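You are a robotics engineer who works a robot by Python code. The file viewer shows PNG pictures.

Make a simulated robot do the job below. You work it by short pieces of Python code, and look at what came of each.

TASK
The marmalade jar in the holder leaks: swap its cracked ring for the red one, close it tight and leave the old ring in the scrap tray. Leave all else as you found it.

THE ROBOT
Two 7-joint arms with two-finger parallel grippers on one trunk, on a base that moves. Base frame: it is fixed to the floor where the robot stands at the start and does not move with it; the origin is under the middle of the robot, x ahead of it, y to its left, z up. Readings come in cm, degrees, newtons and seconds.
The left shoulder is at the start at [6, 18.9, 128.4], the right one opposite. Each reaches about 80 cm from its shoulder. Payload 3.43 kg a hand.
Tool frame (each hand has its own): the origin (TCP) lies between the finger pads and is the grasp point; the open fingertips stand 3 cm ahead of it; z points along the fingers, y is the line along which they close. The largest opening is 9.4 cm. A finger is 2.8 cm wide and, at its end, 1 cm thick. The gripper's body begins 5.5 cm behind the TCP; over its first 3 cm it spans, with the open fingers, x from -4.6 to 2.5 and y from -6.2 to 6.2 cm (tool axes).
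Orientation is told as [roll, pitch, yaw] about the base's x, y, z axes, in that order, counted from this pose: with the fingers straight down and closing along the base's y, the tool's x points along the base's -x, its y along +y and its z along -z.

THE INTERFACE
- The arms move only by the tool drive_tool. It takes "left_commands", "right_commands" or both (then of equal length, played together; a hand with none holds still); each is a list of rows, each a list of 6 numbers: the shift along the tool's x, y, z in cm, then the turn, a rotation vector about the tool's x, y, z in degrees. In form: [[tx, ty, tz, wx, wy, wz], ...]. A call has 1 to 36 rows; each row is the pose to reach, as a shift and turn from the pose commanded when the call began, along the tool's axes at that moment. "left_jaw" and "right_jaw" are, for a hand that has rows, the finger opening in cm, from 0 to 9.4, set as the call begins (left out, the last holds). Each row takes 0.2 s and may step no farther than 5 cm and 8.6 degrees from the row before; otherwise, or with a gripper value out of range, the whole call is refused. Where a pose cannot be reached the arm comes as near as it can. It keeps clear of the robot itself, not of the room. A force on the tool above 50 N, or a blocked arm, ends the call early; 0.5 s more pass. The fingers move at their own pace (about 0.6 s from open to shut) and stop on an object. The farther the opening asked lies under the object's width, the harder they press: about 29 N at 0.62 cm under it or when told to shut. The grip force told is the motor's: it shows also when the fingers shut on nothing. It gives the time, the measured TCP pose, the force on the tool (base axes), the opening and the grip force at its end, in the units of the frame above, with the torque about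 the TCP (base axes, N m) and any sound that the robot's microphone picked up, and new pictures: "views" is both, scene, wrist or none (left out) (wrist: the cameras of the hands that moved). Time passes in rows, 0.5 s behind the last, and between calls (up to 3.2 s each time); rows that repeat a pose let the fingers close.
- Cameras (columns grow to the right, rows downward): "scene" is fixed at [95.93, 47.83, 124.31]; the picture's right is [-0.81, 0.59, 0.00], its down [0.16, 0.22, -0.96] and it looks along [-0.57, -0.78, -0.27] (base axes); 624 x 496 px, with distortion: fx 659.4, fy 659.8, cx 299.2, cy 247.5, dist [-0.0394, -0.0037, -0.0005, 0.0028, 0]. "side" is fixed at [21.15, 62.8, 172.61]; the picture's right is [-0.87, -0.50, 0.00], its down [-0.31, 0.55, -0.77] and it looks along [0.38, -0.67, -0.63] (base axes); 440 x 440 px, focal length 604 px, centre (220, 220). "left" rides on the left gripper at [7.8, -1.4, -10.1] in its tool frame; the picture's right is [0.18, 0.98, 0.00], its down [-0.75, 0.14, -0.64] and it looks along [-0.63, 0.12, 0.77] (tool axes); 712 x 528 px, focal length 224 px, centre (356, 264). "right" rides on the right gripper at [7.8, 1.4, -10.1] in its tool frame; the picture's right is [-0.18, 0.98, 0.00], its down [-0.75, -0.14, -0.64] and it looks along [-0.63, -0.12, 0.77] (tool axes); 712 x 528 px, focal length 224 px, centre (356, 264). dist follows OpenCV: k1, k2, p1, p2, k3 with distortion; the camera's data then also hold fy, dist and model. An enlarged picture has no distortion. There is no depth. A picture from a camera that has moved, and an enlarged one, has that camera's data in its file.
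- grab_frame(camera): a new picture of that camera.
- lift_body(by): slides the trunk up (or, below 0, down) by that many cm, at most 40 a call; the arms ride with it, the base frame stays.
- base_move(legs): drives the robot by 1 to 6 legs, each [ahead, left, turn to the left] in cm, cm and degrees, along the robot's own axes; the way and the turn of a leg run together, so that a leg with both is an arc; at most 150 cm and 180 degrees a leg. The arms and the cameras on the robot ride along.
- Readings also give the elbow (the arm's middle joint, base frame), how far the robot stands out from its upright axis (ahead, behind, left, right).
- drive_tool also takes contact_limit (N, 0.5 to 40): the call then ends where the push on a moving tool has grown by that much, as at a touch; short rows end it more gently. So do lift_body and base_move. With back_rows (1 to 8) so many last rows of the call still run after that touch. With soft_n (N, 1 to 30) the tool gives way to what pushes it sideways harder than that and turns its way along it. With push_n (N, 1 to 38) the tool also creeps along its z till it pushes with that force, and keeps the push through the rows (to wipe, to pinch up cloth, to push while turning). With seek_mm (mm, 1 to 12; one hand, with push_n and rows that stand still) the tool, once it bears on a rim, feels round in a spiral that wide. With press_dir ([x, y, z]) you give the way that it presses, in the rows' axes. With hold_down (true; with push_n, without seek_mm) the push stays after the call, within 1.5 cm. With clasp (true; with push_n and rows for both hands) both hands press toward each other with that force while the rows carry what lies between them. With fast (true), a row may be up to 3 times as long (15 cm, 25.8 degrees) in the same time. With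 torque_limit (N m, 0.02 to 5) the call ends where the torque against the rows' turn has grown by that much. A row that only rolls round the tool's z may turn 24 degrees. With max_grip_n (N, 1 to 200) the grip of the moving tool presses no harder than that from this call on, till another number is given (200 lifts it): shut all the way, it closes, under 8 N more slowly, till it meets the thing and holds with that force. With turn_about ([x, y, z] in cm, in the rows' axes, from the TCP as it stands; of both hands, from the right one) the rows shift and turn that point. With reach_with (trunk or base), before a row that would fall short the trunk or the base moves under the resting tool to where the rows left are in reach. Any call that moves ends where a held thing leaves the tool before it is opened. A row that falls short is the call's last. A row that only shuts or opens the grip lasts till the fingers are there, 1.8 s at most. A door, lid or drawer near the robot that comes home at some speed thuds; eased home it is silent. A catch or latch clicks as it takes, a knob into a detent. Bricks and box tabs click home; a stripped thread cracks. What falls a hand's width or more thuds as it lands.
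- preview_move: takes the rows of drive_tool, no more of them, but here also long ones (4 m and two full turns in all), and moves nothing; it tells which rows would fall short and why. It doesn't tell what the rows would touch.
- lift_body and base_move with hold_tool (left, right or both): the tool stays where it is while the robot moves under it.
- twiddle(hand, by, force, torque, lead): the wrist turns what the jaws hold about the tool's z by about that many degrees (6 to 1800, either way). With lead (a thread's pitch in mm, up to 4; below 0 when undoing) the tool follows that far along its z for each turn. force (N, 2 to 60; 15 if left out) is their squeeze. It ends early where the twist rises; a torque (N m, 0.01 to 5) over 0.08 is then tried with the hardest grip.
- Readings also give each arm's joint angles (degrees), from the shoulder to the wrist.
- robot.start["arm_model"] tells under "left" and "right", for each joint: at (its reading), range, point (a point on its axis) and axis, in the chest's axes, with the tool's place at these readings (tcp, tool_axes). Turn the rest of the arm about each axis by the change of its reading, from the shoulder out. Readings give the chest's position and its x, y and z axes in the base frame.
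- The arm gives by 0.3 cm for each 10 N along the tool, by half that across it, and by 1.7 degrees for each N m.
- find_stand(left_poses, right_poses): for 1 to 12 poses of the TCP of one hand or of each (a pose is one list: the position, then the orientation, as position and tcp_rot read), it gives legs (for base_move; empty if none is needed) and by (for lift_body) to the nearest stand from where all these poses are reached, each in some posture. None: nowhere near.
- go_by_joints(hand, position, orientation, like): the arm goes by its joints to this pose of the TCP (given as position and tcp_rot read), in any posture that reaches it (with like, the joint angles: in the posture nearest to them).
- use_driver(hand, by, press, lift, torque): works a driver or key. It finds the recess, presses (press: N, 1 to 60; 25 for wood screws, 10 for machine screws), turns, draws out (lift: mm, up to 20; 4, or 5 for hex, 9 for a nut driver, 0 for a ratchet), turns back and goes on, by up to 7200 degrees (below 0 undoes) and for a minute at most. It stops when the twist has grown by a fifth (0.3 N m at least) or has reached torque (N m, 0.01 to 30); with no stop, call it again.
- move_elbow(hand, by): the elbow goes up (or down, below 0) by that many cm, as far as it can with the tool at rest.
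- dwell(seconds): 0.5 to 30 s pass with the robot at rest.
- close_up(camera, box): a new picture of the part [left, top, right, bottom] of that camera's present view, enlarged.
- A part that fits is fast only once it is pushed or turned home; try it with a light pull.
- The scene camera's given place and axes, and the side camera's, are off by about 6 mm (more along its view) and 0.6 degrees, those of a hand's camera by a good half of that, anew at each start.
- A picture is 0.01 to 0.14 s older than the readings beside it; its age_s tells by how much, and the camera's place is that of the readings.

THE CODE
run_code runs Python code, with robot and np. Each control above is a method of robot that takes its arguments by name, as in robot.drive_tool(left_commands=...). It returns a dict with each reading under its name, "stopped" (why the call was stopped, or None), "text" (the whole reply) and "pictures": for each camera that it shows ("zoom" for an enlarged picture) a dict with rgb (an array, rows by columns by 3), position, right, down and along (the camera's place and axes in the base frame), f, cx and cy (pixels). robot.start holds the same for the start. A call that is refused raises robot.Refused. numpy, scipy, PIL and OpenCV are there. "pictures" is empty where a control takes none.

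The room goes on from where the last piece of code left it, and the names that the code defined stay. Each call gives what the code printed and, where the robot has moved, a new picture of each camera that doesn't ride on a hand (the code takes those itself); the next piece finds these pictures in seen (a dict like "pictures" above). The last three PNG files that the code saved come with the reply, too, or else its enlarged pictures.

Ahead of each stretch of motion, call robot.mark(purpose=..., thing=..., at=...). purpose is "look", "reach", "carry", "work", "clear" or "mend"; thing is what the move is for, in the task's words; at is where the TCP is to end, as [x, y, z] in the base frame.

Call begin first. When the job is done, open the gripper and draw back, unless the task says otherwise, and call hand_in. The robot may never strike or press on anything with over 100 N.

Request:
begin()

```text
The code runs in /workdir/runs/start0.
time: 0.0
left_position: [42.8, 20.93, 114.57]
left_tcp_rot: [0.0, 0.1, 0.0]
left_ft_force: [0.2, 0.2, 0.3]
left_moment: [0.03, 0.03, 0.0]
left_opening: 9.39
left_grasp_force: 0.1
left_joint angles: [3.2, 22.2, 10.9, 109.5, 0.0, 37.3, -3.2]
left_elbow: [23.46, 20.05, 154.58]
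right_position: [32.35, -13.4, 116.48]
right_tcp_rot: [0.0, 0.1, 0.1]
right_ft_force: [-0.3, 0.3, 0.6]
right_moment: [0.0, -0.01, 0.05]
right_opening: 9.41
right_grasp_force: 0.0
right_joint angles: [-11.8, 3.2, 16.0, 128.5, 0.0, 32.2, 11.8]
right_elbow: [15.02, -17.03, 158.02]
trunk travel left (down, up): [-85.6, 13.4]
robot x, y, heading: [-0.05, 0.16, 0.2]
stands out: [47.4, 23.0, 27.2, 26.6]
chest position: [0.13, 0.08, 128.49]
chest axes: [[1.0, 0.0, -0.0012], [0.0, 1.0, -0.0002], [0.0012, 0.0002, 1.0]]
at 0 s; pictures: scene, side
```

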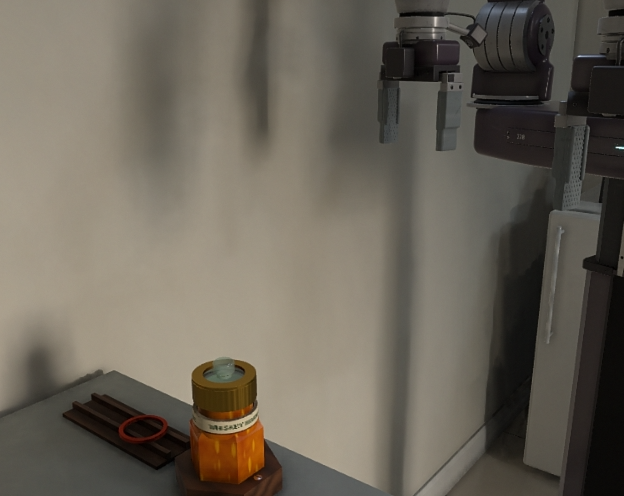

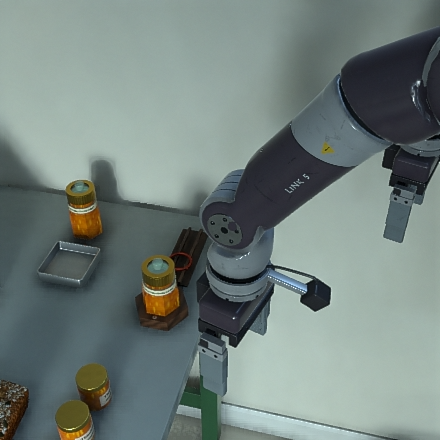

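```python
from PIL import Image
import json
print(robot.start.keys())
print(robot.start['arm_model'])
def save(p,name,s=1):
    im=Image.fromarray(p['rgb'])
    if s!=1: im=im.resize((int(im.width*s),int(im.height*s)),Image.LANCZOS)
    im.save(name)
z1=robot.close_up(camera='scene',box=[170,340,290,460])['pictures']['zoom']
z2=robot.close_up(camera='scene',box=[50,370,210,490])['pictures']['zoom']
z3=robot.close_up(camera='side',box=[120,220,220,335])['pictures']['zoom']
save(z1,'a.png');save(z2,'b.png');save(z3,'c.png')
print({k:v for k,v in z1.items() if k!='rgb'},z1['rgb'].shape)
```

```text
dict_keys(['stopped', 'text', 'time', 'left_position', 'left_tcp_rot', 'left_ft_force', 'left_moment', 'left_opening', 'left_grasp_force', 'left_joint angles', 'left_elbow', 'right_position', 'right_tcp_rot', 'right_ft_force', 'right_moment', 'right_opening', 'right_grasp_force', 'right_joint angles', 'right_elbow', 'trunk travel left (down, up)', 'robot x, y, heading', 'stands out', 'chest position', 'chest axes', 'pictures', 'arm_model'])
{'left': {'at': [3.21, 22.19, 10.94, 109.54, -0.01, 37.31, -3.21], 'range': [[-129.0, 129.0], [-18.0, 155.0], [-26.0, 95.0], [2.0, 147.0], [-164.0, 164.0], [-115.0, 55.0], [-172.0, 172.0]], 'point': [[5.85, 18.86, -9.95], [5.84, 18.86, 0.05], [11.81, 19.19, 14.76], [23.36, 19.84, 26.17], [31.36, 20.29, 21.4], [42.51, 20.91, 6.79], [42.52, 20.91, -0.21]], 'axis': [[-0.0012, -0.0002, 1.0], [-0.056, 0.9984, 0.0001], [-0.056, 0.9984, 0.0001], [-0.056, 0.9984, 0.0001], [-0.6064, -0.0341, 0.7945], [-0.0559, 0.9984, 0.0002], [-0.0014, -0.0003, 1.0]], 'slides': [False, False, False, False, False, False, False], 'tcp': [42.54, 20.92, -13.71], 'tool_axes': [[-1.0, 0.0001, -0.0014], [0.0001, 1.0, 0.0003], [0.0014, 0.0003, -1.0]]}, 'right': {'at': [-11.79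, 3.24, 16.03, 128.52, -0.01, 32.2, 11.78], 'range': [[-129.0, 129.0], [-18.0, 155.0], [-26.0, 95.0], [2.0, 147.0], [-164.0, 164.0], [-115.0, 55.0], [-172.0, 172.0]], 'point': [[5.85, -18.91, -9.96], [5.84, -18.91, 0.04], [6.7, -18.73, 15.9], [15.02, -16.99, 29.75], [22.41, -15.45, 24.28], [32.03, -13.44, 8.73], [32.04, -13.44, 1.73]], 'axis': [[0.0012, 0.0002, -1.0], [-0.2043, 0.9789, -0.0001], [-0.2043, 0.9789, -0.0001], [-0.2043, 0.9789, -0.0001], [0.5229, 0.109, -0.8454], [-0.2043, 0.9789, -0.0001], [0.0015, 0.0002, -1.0]], 'slides': [False, False, False, False, False, False, False], 'tcp': [32.06, -13.44, -11.77], 'tool_axes': [[-1.0, -0.0001, -0.0015], [-0.0001, 1.0, 0.0002], [0.0015, 0.0002, -1.0]]}}
{'position': array([ 95.93,  47.83, 124.31]), 'right': array([-0.8062,  0.5917,  0.    ]), 'down': array([ 0.1613,  0.2198, -0.9621]), 'along': array([-0.5693, -0.7756, -0.2727]), 'f': 2697.1, 'cx': 597.4, 'cy': -378.7, 'age_s': 0.029} (497, 624, 3)
at 0 s; pictures: a.png, b.png, c.png
```

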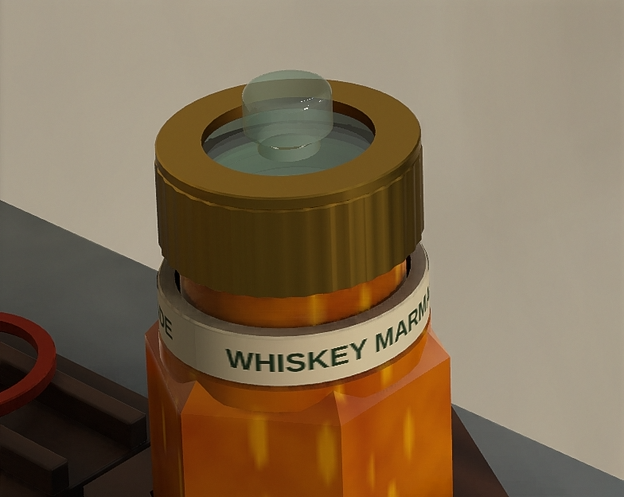

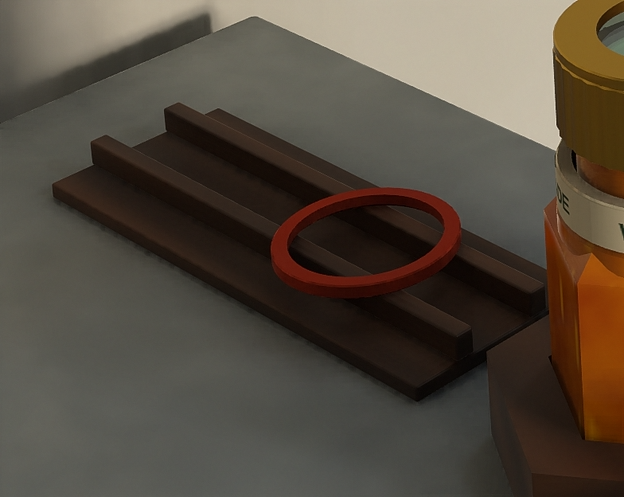

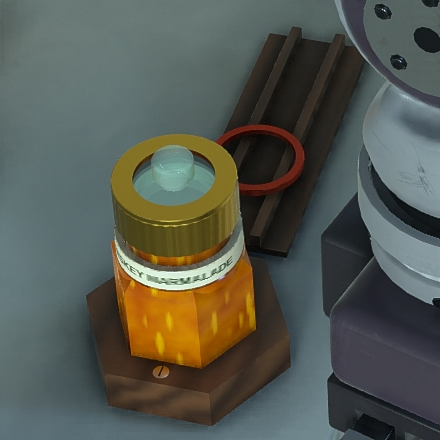

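```python
L0=robot.grab_frame(camera='left')['pictures']['left']
R0=robot.grab_frame(camera='right')['pictures']['right']
S0=robot.grab_frame(camera='side')['pictures']['side']
C0=robot.grab_frame(camera='scene')['pictures']['scene']
save(L0,'a.png',1.5);save(R0,'b.png',1.5);save(S0,'c.png',2)
for p in (L0,R0,S0,C0): print({k:v for k,v in p.items() if k!='rgb'})
```

```text
{'position': array([ 35.13,  19.56, 124.56]), 'right': array([-1.838e-01,  9.829e-01,  6.000e-04]), 'down': array([0.7543, 0.1407, 0.6413]), 'along': array([ 0.6303,  0.1183, -0.7673]), 'f': 223.7, 'cx': 356.0, 'cy': 264.0, 'age_s': 0.049}
{'position': array([ 24.64, -11.96, 126.65]), 'right': array([ 1.826e-01,  9.832e-01, -8.000e-04]), 'down': array([ 0.7549, -0.1397,  0.6408]), 'along': array([ 0.63  , -0.1176, -0.7677]), 'f': 223.7, 'cx': 356.0, 'cy': 264.0, 'age_s': 0.04}
{'position': array([ 21.15,  62.8 , 172.61]), 'right': array([-0.8681, -0.4963,  0.    ]), 'down': array([-0.3148,  0.5505, -0.7732]), 'along': array([ 0.3838, -0.6713, -0.6341]), 'f': 604.4, 'cx': 220.0, 'cy': 220.0, 'age_s': 0.039}
{'position': array([ 95.93,  47.83, 124.31]), 'right': array([-0.8062,  0.5917,  0.    ]), 'down': array([ 0.1613,  0.2198, -0.9621]), 'along': array([-0.5693, -0.7756, -0.2727]), 'f': 659.4, 'cx': 299.2, 'cy': 247.5, 'fy': 659.8, 'dist': array([-0.0394, -0.0037, -0.0005,  0.0028,  0.    ]), 'model': 'radial', 'age_s': 0.029}
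at 0 s; pictures: a.png, b.png, c.png
```

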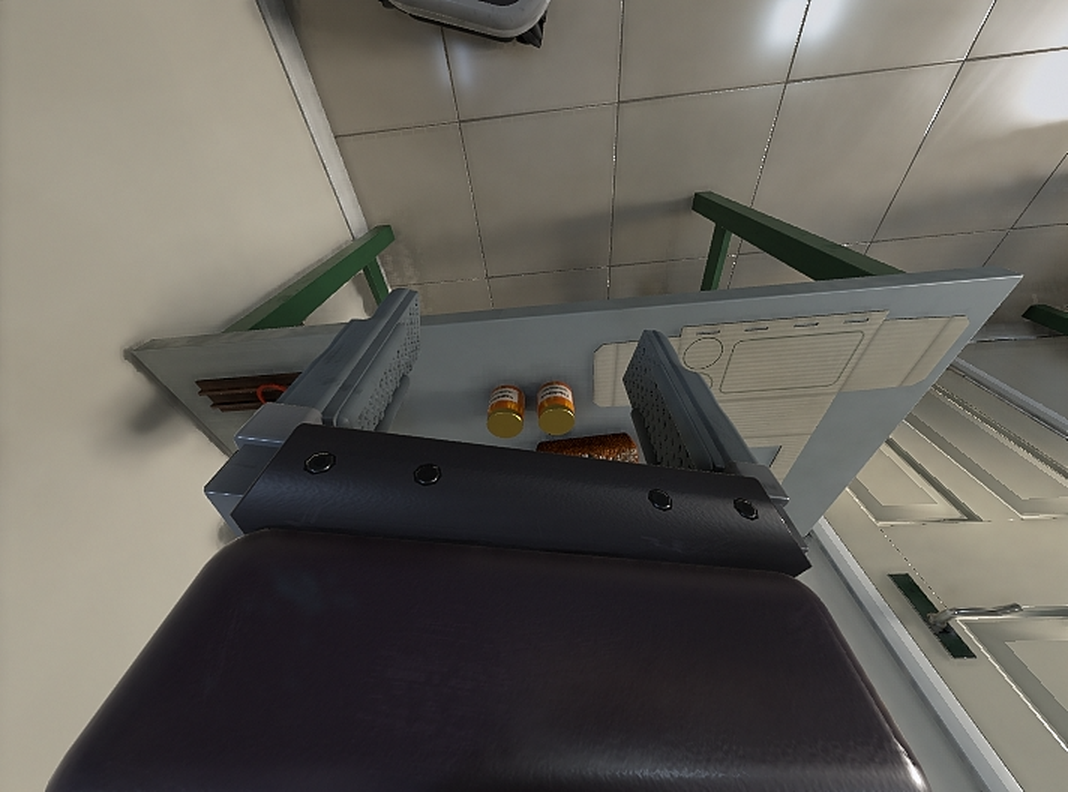

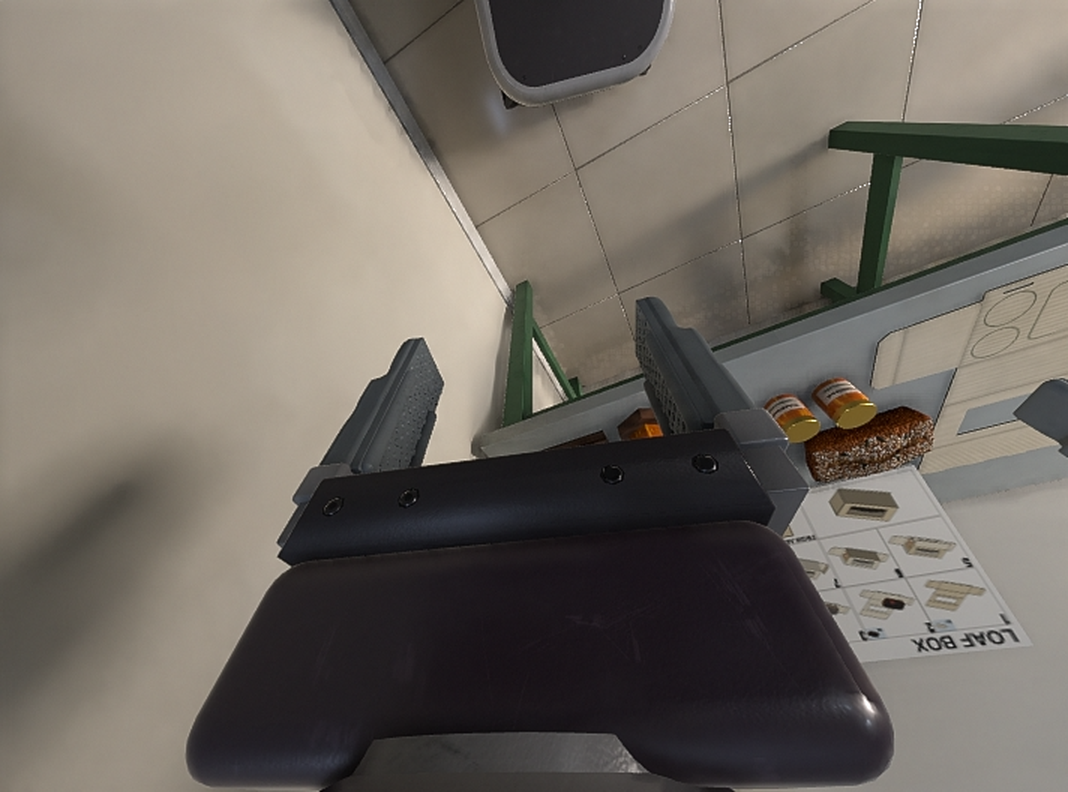

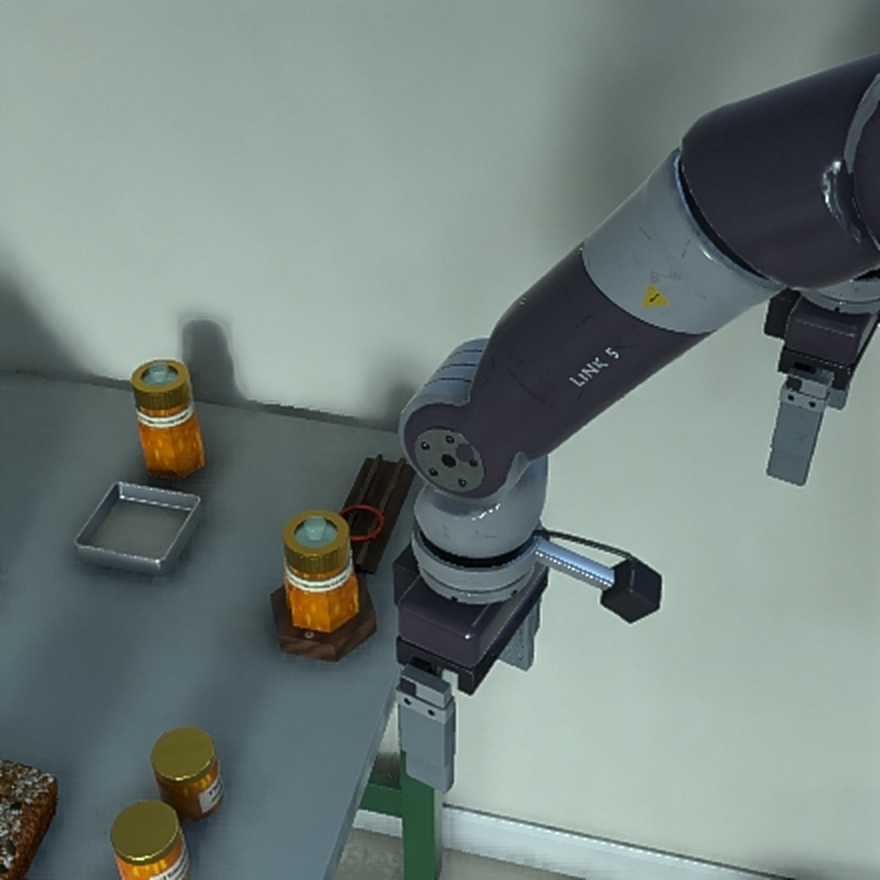

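```python
import cv2
from scipy.spatial.transform import Rotation as Rot
from scipy.optimize import least_squares
def ray(p,u,v):
    if 'dist' in p and p.get('dist') is not None:
        K=np.array([[p['f'],0,p['cx']],[0,p.get('fy',p['f']),p['cy']],[0,0,1]])
        x,y=cv2.undistortPoints(np.array([[[u,v]]],float),K,np.array(p['dist'],float))[0,0]
    else:
        x=(u-p['cx'])/p['f'];y=(v-p['cy'])/p['f']
    d=np.array(p['along'])+x*np.array(p['right'])+y*np.array(p['down'])
    return np.array(p['position'],float),d/np.linalg.norm(d)
def proj(p,P):
    P=np.atleast_2d(P)-np.array(p['position'])
    z=P@np.array(p['along']);x=P@np.array(p['right'])/z;y=P@np.array(p['down'])/z
    if 'dist' in p and p.get('dist') is not None:
        k1,k2,p1,p2,k3=p['dist'];r2=x*x+y*y;k=1+k1*r2+k2*r2**2+k3*r2**3
        x,y=x*k+2*p1*x*y+p2*(r2+2*x*x),y*k+p1*(r2+2*y*y)+2*p2*x*y
    return np.c_[p['cx']+p['f']*x,p['cy']+p.get('fy',p['f'])*y]
def tri(*obs):
    A=np.zeros((3,3));b=np.zeros(3);rs=[ray(*o) for o in obs]
    for o,d in rs:
        M=np.eye(3)-np.outer(d,d);A+=M;b+=M@o
    P=np.linalg.solve(A,b)
    return P.round(2),[round(float(np.linalg.norm(np.cross(P-o,d))),2) for o,d in rs]
def onz(p,u,v,z):
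    o,d=ray(p,u,v);return (o+d*(z-o[2])/d[2]).round(2)
print('band top',tri((z1,289,138),(z3,175,178)))
print('knob top',tri((z1,287,84),(z3,173,159)))
print('red ring top',tri((z2,367,237),(z3,259,157)))
print('rail far1',tri((z2,92,141),(z3,292,28)))
print('rail far2',tri((z2,165,108),(z3,335,34)))
print('rack corner',tri((z2,53,184),(z3,270,34)))
z4=robot.close_up(camera='side',box=[20,170,140,300])['pictures']['zoom']
z5=robot.close_up(camera='scene',box=[165,385,300,495])['pictures']['zoom']
z6=robot.close_up(camera='side',box=[122,245,196,319])['pictures']['zoom']
save(z4,'a.png',2);save(z5,'b.png',1.5);save(z6,'c.png',2)
```

```text
band top (array([69.6 ,  0.33, 97.41]), [0.18, 0.18])
knob top (array([69.6 ,  0.35, 98.69]), [0.16, 0.16])
red ring top (array([ 73.02, -11.49,  87.37]), [0.28, 0.28])
rail far1 (array([ 77.31, -21.7 ,  87.15]), [0.29, 0.29])
rail far2 (array([ 74.87, -22.43,  87.16]), [0.31, 0.31])
rack corner (array([ 78.64, -21.39,  86.34]), [0.31, 0.31])
at 0 s; pictures: a.png, b.png, c.png
```

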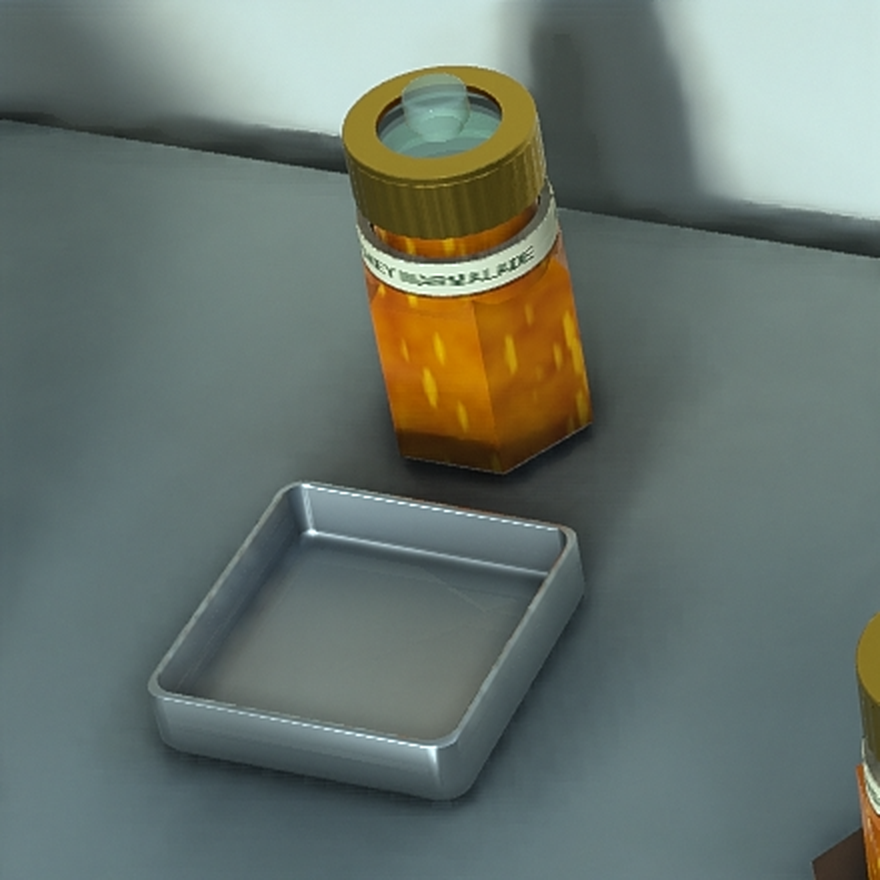

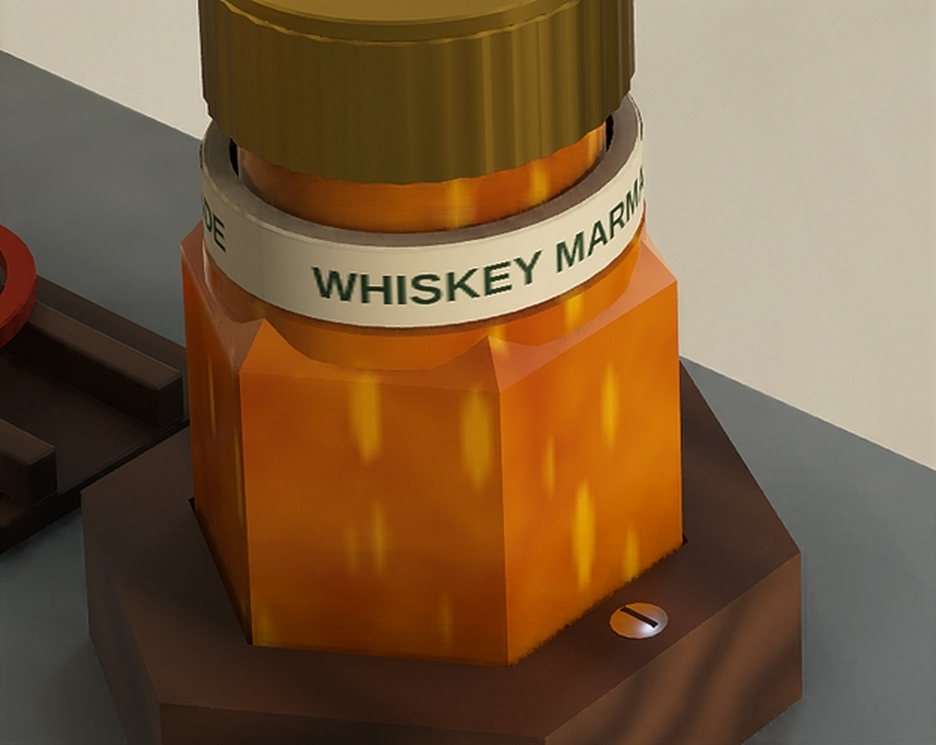

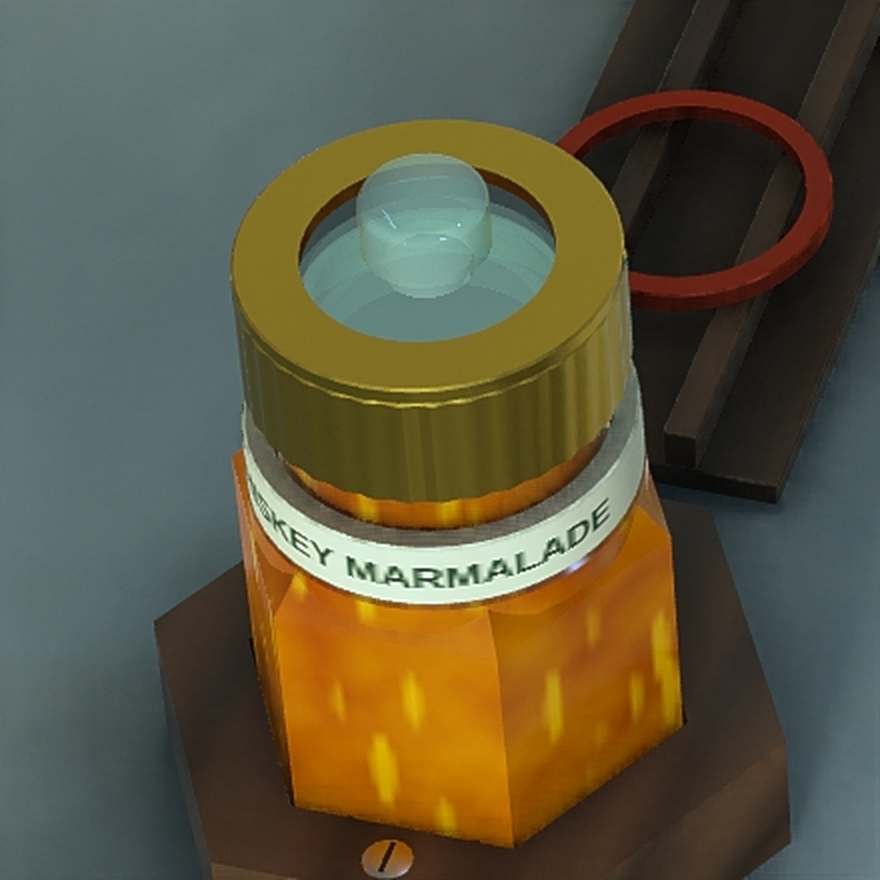

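```python
zt=85.95
print('table corner',onz(z2,252,17,zt),onz(C0,390,494,zt),onz(C0,0,416,zt))
for n,(u,v) in dict(e1=(395,700),e2=(330,878),w1=(0,375),w2=(400,432)).items(): print(n,onz(S0,u/2,v/2,zt))
print('left cam table',[onz(L0,u/1.5,v/1.5,zt) for u,v in [(133,350),(1022,277),(805,530)]])
print('wall floor',[onz(L0,u/1.5,v/1.5,0) for u,v in [(283,0),(365,230)]],[onz(R0,u/1.5,v/1.5,0) for u,v in [(350,0),(512,290)]])
print('feet',[onz(L0,u/1.5,v/1.5,0) for u,v in [(390,230),(697,200)]],[onz(R0,u/1.5,v/1.5,0) for u,v in [(524,284),(832,135)]])
print('base front',[onz(R0,u/1.5,v/1.5,20) for u,v in [(520,105),(640,72)]])
print('tray rim',[onz(z4,u/2,v/2,zt+2.2) for u,v in [(292,480),(580,525),(455,748),(145,692)]])
print('tray bottom',[onz(z4,u/2,v/2,zt) for u,v in [(586,590),(460,800),(158,745)]])
print('jar2',onz(z4,440/2,122/2,97.2),onz(z4,505/2,473/2,zt))
print('small jars',onz(S0,185/2,755/2,zt+7),onz(S0,145/2,828/2,zt+7), tri((S0,185/2,755/2),(L0,505/1.5,423/1.5),(R0,800/1.5,428/1.5)),tri((S0,145/2,828/2),(L0,557/1.5,420/1.5),(R0,856/1.5,414/1.5)))
print('holder',tri((z5,638/1.5,620/1.5),(z6,387/2,858/2)))
print('holder corners',[onz(z3,u,v,88.3) for u,v in [(87,297),(106,388),(210,395),(290,335),(273,255)]])
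print('rack',[onz(z2,u,v,86.34) for u,v in [(53,184),(217,110),(418,386)]],onz(z3,285,252,86.34))
print(robot.find_stand(right_poses=[[69.6,0.3,96,0,0,0],[73,-11.5,89,0,0,0],[89,0,92,0,0,0]],left_poses=[[69.6,0.3,96,0,0,0]]))
```

```text
table corner [ 69.68 -28.54  85.95] [58.44 10.87 85.95] [ 84.48 -25.02  85.95]
e1 [58.87  4.94 85.95]
e2 [54.21 22.36 85.95]
w1 [125.97 -13.29  85.95]
w2 [ 78.27 -27.93  85.95]
left cam table [array([ 68.81, -28.96,  85.95]), array([38.84, 77.75, 85.95]), array([94.33, 92.76, 85.95])]
wall floor [array([ 25.13, -44.41,  -0.  ]), array([ 75.28, -31.69,   0.  ])] [array([ -5.37, -52.85,  -0.  ]), array([ 74.19, -29.97,   0.  ])]
feet [array([ 73.71, -23.28,   0.  ]), array([46.09, 75.6 ,  0.  ])] [array([ 72.71, -24.9 ,   0.  ]), array([45.13, 74.44,  0.  ])]
base front [array([ 22.04, -14.98,  20.  ]), array([21.47, 13.26, 20.  ])]
tray rim [array([98.52, -3.58, 88.15]), array([89.39, -6.38, 88.15]), array([86.46,  3.08, 88.15]), array([95.89,  5.8 , 88.15])]
tray bottom [array([89.1 , -5.88, 85.95]), array([86.64,  3.13, 85.95]), array([95.92,  5.82, 85.95])]
jar2 [ 97.61 -11.63  97.2 ] [94.82 -8.96 85.95]
small jars [67.38 22.46 92.95] [65.81 29.08 92.95] (array([68.57, 21.49, 90.47]), [0.3, 0.25, 0.39]) (array([66.65, 28.48, 90.69]), [0.45, 0.27, 0.39])
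holder (array([68.59,  4.09, 88.25]), [0.12, 0.12])
holder corners [array([74.62,  1.76, 88.3 ]), array([70.33,  6.13, 88.3 ]), array([65.78,  4.03, 88.3 ]), array([64.51, -1.11, 88.3 ]), array([68.15, -5.29, 88.3 ])]
rack [array([ 78.63, -20.79,  86.34]), array([ 73.17, -22.27,  86.34]), array([74.23, -5.24, 86.34])] [68.82 -7.36 86.34]
{'stopped': None, 'text': 'legs: [[45.0, 0.0, 0.0]]\nby: 0.0', 'legs': [[45.0, 0.0, 0.0]], 'by': 0.0, 'pictures': {}}
at 0 s; pictures: scene, side
```

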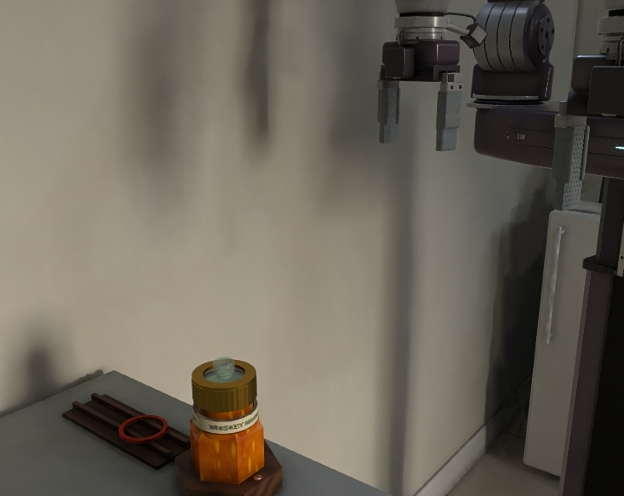

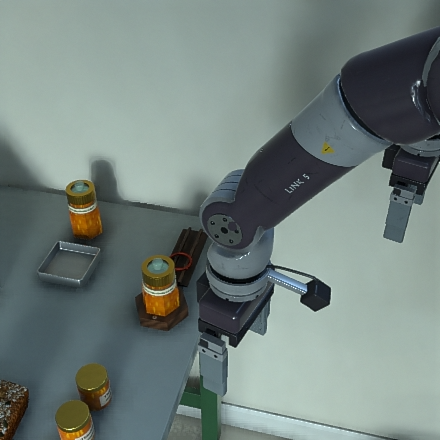

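```python
robot.mark(purpose='reach',thing='marmalade jar in the holder',at=[80.8,20.9,114.6])
r=robot.base_move(legs=[[38,0,0]])
print(r['text'])
L1=robot.grab_frame(camera='left')['pictures']['left']
R1=robot.grab_frame(camera='right')['pictures']['right']
save(L1,'a.png',1.5);save(R1,'b.png',1.5)
```

```text
time: 3.2
left_position: [81.02, 21.0, 114.54]
left_tcp_rot: [0.0, 0.1, 0.0]
left_ft_force: [-0.3, -0.4, 0.8]
left_moment: [0.01, 0.02, -0.02]
left_opening: 9.39
left_grasp_force: 0.1
left_joint angles: [3.2, 22.1, 10.9, 109.6, 0.0, 37.4, -3.2]
left_elbow: [61.81, 19.79, 154.76]
right_position: [70.5, -13.35, 116.49]
right_tcp_rot: [0.0, 0.1, 0.1]
right_ft_force: [0.0, 0.2, 0.3]
right_moment: [-0.02, -0.03, 0.01]
right_opening: 9.41
right_grasp_force: 0.1
right_joint angles: [-11.8, 3.1, 16.0, 128.6, 0.0, 32.3, 11.8]
right_elbow: [53.2, -17.09, 158.23]
trunk travel left (down, up): [-85.6, 13.4]
robot x, y, heading: [38.34, -0.51, 0.0]
stands out: [47.4, 23.0, 27.2, 26.6]
chest position: [38.39, 0.03, 128.48]
chest axes: [[1.0, 0.0, -0.0011], [0.0, 1.0, -0.0002], [0.0011, 0.0002, 1.0]]
at 3 s; pictures: scene, side, a.png, b.png
```

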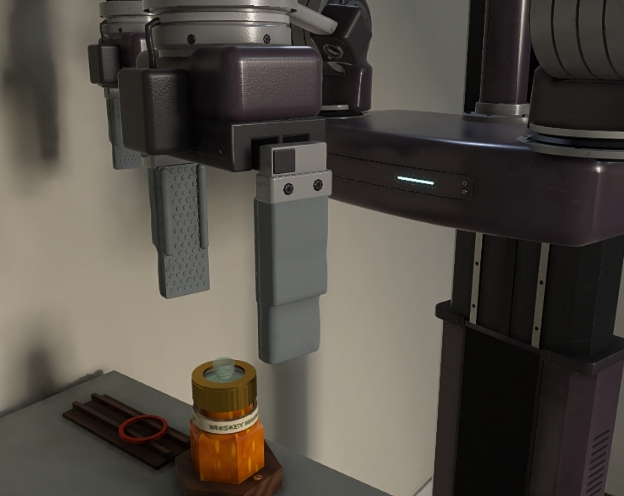

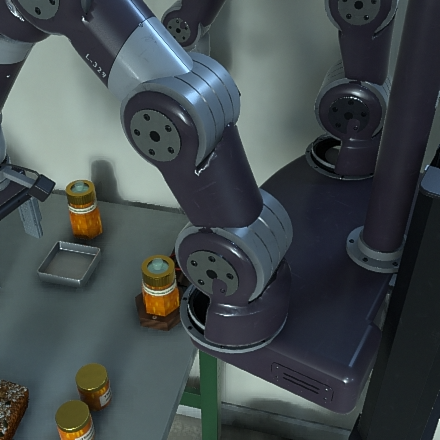

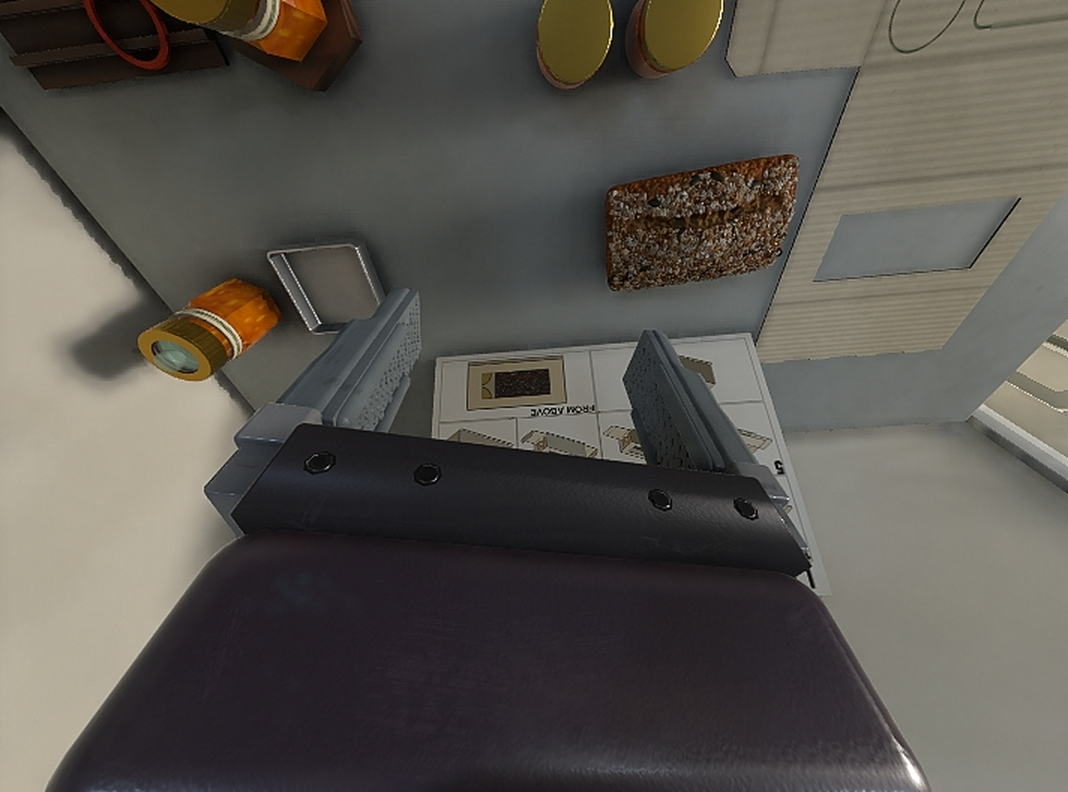

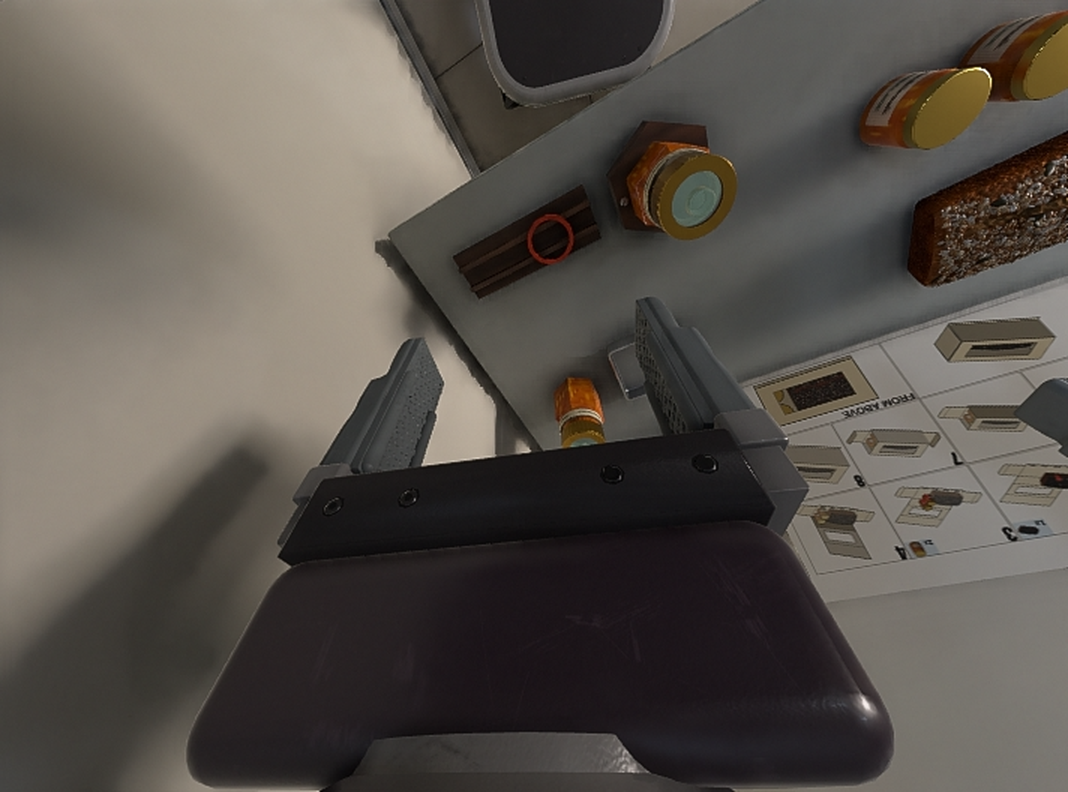

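```python
st=r
def cu(cam,box): return robot.close_up(camera=cam,box=[float(b) for b in box])['pictures']['zoom']
R1a=cu('right',[385,70,515,166]);R1b=cu('right',[290,112,410,202]);R1c=cu('right',[230,180,470,358])
L1a=cu('left',[165,150,275,232]);L1c=cu('left',[230,170,470,348])
save(R1a,'a.png',1.5);save(R1b,'b.png',1.5);save(L1c,'c.png',1.5)
print({k:v for k,v in R1a.items() if k!='rgb'},R1a['rgb'].shape)
print(tri((z1,289,138),(z3,175,178),(R1,700/1.5,196/1.5)),tri((z2,367,237),(z3,259,157),(R1,550/1.5,238/1.5)))
D=np.diag([-1.,1,-1])
def Rm(rpy): return Rot.from_euler('xyz',rpy,degrees=True).as_matrix()@D
for p,h,s in ((L0,'left',robot.start),(L1,'left',st),(R0,'right',robot.start),(R1,'right',st)):
    M=Rm(s[h+'_tcp_rot']);print(M.T@(p['position']-np.array(s[h+'_position'])),M.T@p['right'],M.T@p['along'])
```

```text
{'position': array([ 62.92, -12.1 , 126.7 ]), 'right': array([ 1.849e-01,  9.827e-01, -7.000e-04]), 'down': array([ 0.7553, -0.1417,  0.6399]), 'along': array([ 0.6288, -0.1188, -0.7685]), 'f': 1225.1, 'cx': -158.8, 'cy': 1063.6, 'age_s': 0.033} (528, 712, 3)
(array([69.71, -0.16, 97.08]), [0.44, 0.23, 0.34]) (array([ 73.15, -12.02,  87.07]), [0.51, 0.23, 0.34])
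[ 7.68742415 -1.37       -9.97659812] [ 1.83800767e-01  9.82900000e-01 -2.79207732e-04] [-0.63163823  0.1183      0.76619875]
[  7.80751123  -1.47       -10.0263886 ] [ 1.85001464e-01  9.82700000e-01 -6.77112729e-04] [-0.63093893  0.1193      0.76659997]
[  7.72521323   1.45345429 -10.15653244] [-1.84316844e-01  9.82879806e-01  4.78307312e-04] [-0.63113272 -0.11869938  0.76659963]
[  7.59561506   1.26322769 -10.19675869] [-1.86615790e-01  9.82375792e-01  3.74294738e-04] [-0.62993202 -0.11989728  0.76740173]
at 3 s; pictures: a.png, b.png, c.png
```

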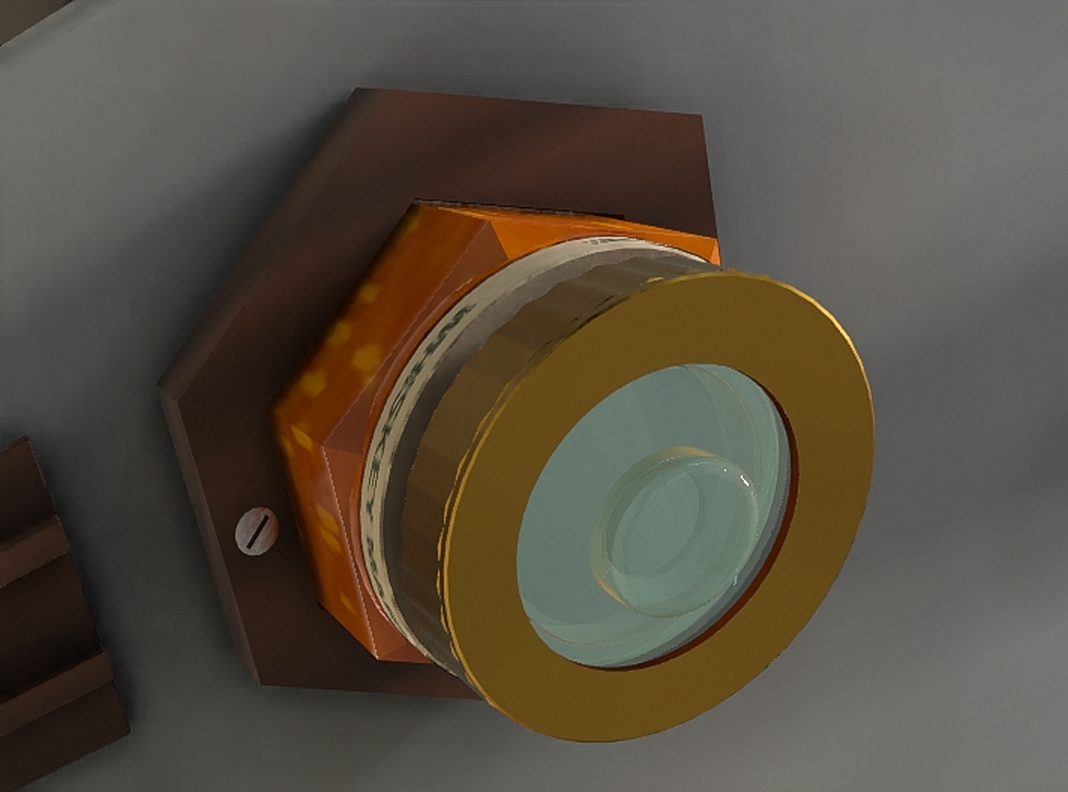

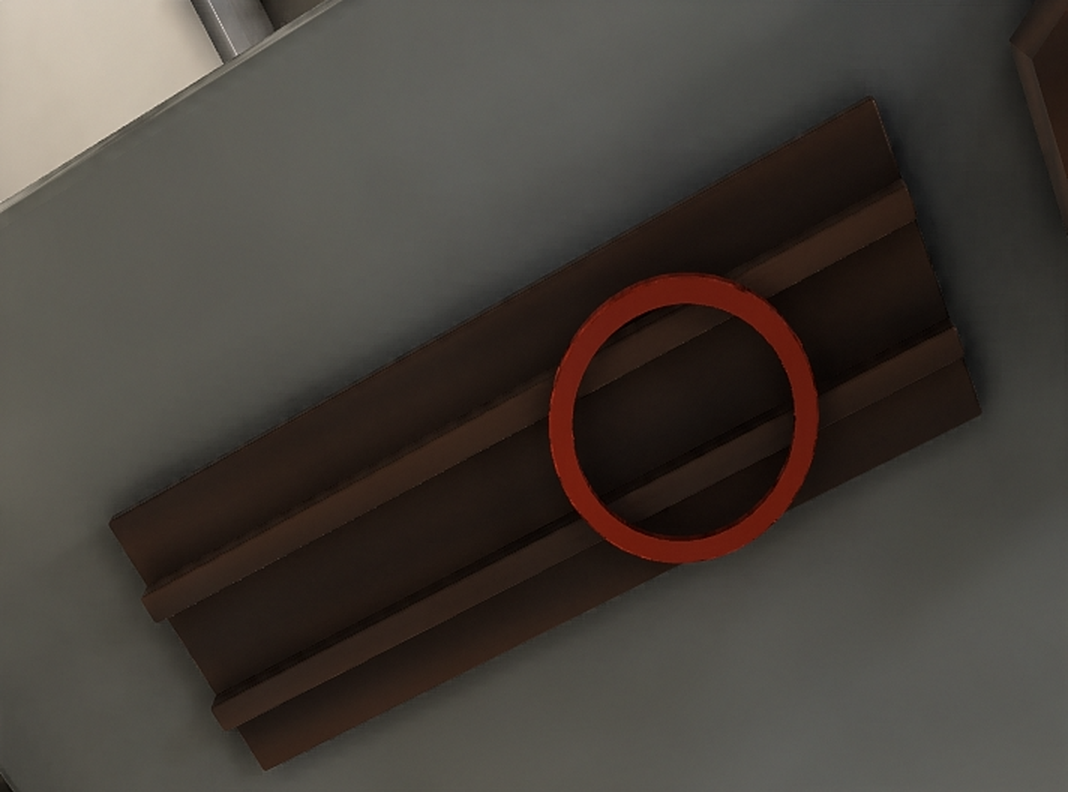

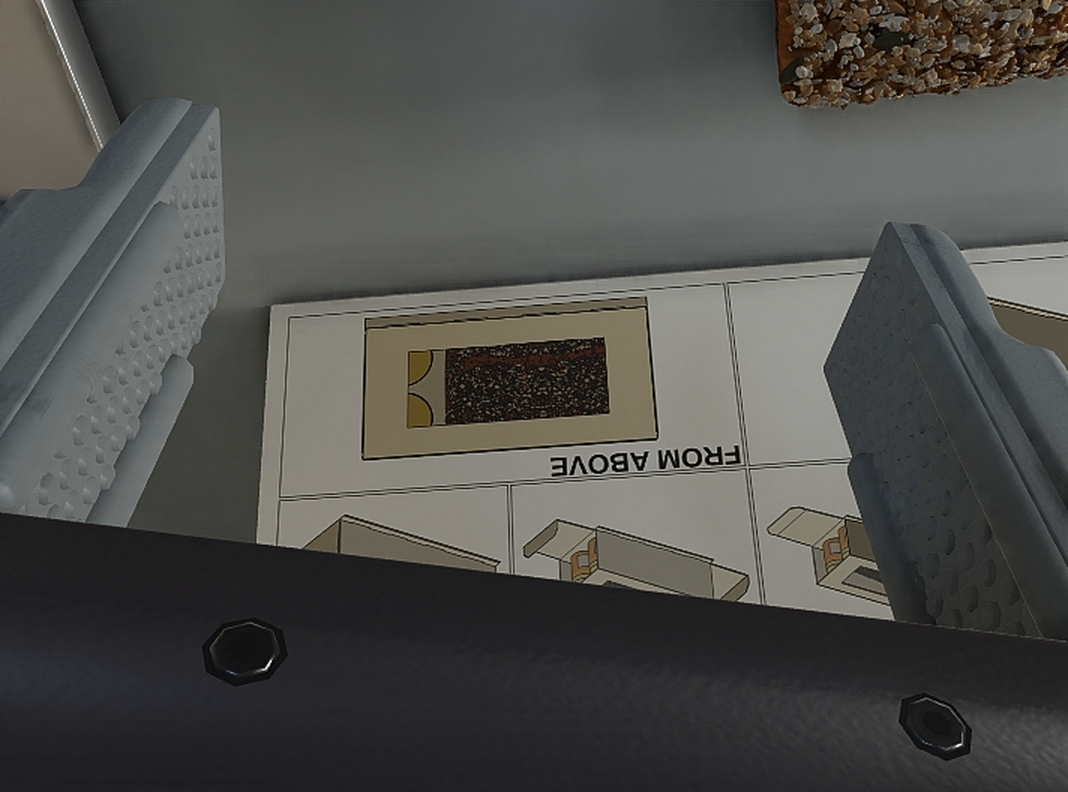

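```python
from PIL import ImageDraw
def orth(r,a):
    a=np.array(a,float);a/=np.linalg.norm(a);r=np.array(r,float);r-=a*(r@a);r/=np.linalg.norm(r);return np.c_[r,np.cross(a,r),a]
CAM={'left':(np.array([7.75,-1.43,-10.08]),orth([0.1848,0.9828,0],[-0.631,0.1187,0.7666])),
     'right':(np.array([7.75,1.43,-10.08]),orth([-0.1848,0.9828,0],[-0.631,-0.1187,0.7666]))}
def intool(p,h,C=None):
    t,M=(C or CAM)[h];q=dict(p);q.update(position=t,right=M[:,0],down=M[:,1],along=M[:,2]);return q
def overlay(p,polys,name,s=1.5,cols=('red','lime','cyan','yellow','magenta','white')):
    im=Image.fromarray(p['rgb']);im=im.resize((int(im.width*s),int(im.height*s)),Image.LANCZOS);d=ImageDraw.Draw(im)
    for i,P in enumerate(polys):
        uv=(proj(p,P))*s
        d.line([tuple(x) for x in uv],fill=cols[i%len(cols)],width=1)
    im.save(name)
def fing(o): return [np.array([[1.4,s*o/2,-1],[1.4,s*o/2,3],[-1.4,s*o/2,3],[-1.4,s*o/2,-1]]) for s in (1,-1)]
overlay(intool(L1c,'left'),fing(9.4),'a.png');overlay(intool(R1c,'right'),fing(9.4),'b.png')
z7=cu('scene',[130,200,350,375])
M=Rm(st['left_tcp_rot']);P=np.array(st['left_position'])
overlay(z7,[f@M.T+P for f in fing(9.4)+fing(11.4)],'c.png')
print([onz(intool(L1c,'left'),u/1.5,v/1.5,3) for u,v in [(219,107),(226,280),(890,221),(824,370)]])
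```

```text
[array([ 1.55, -4.99,  3.  ]), array([-1.25, -4.97,  3.  ]), array([1.6 , 4.65, 3.  ]), array([-1.2 ,  4.67,  3.  ])]
at 3 s; pictures: a.png, b.png, c.png
```

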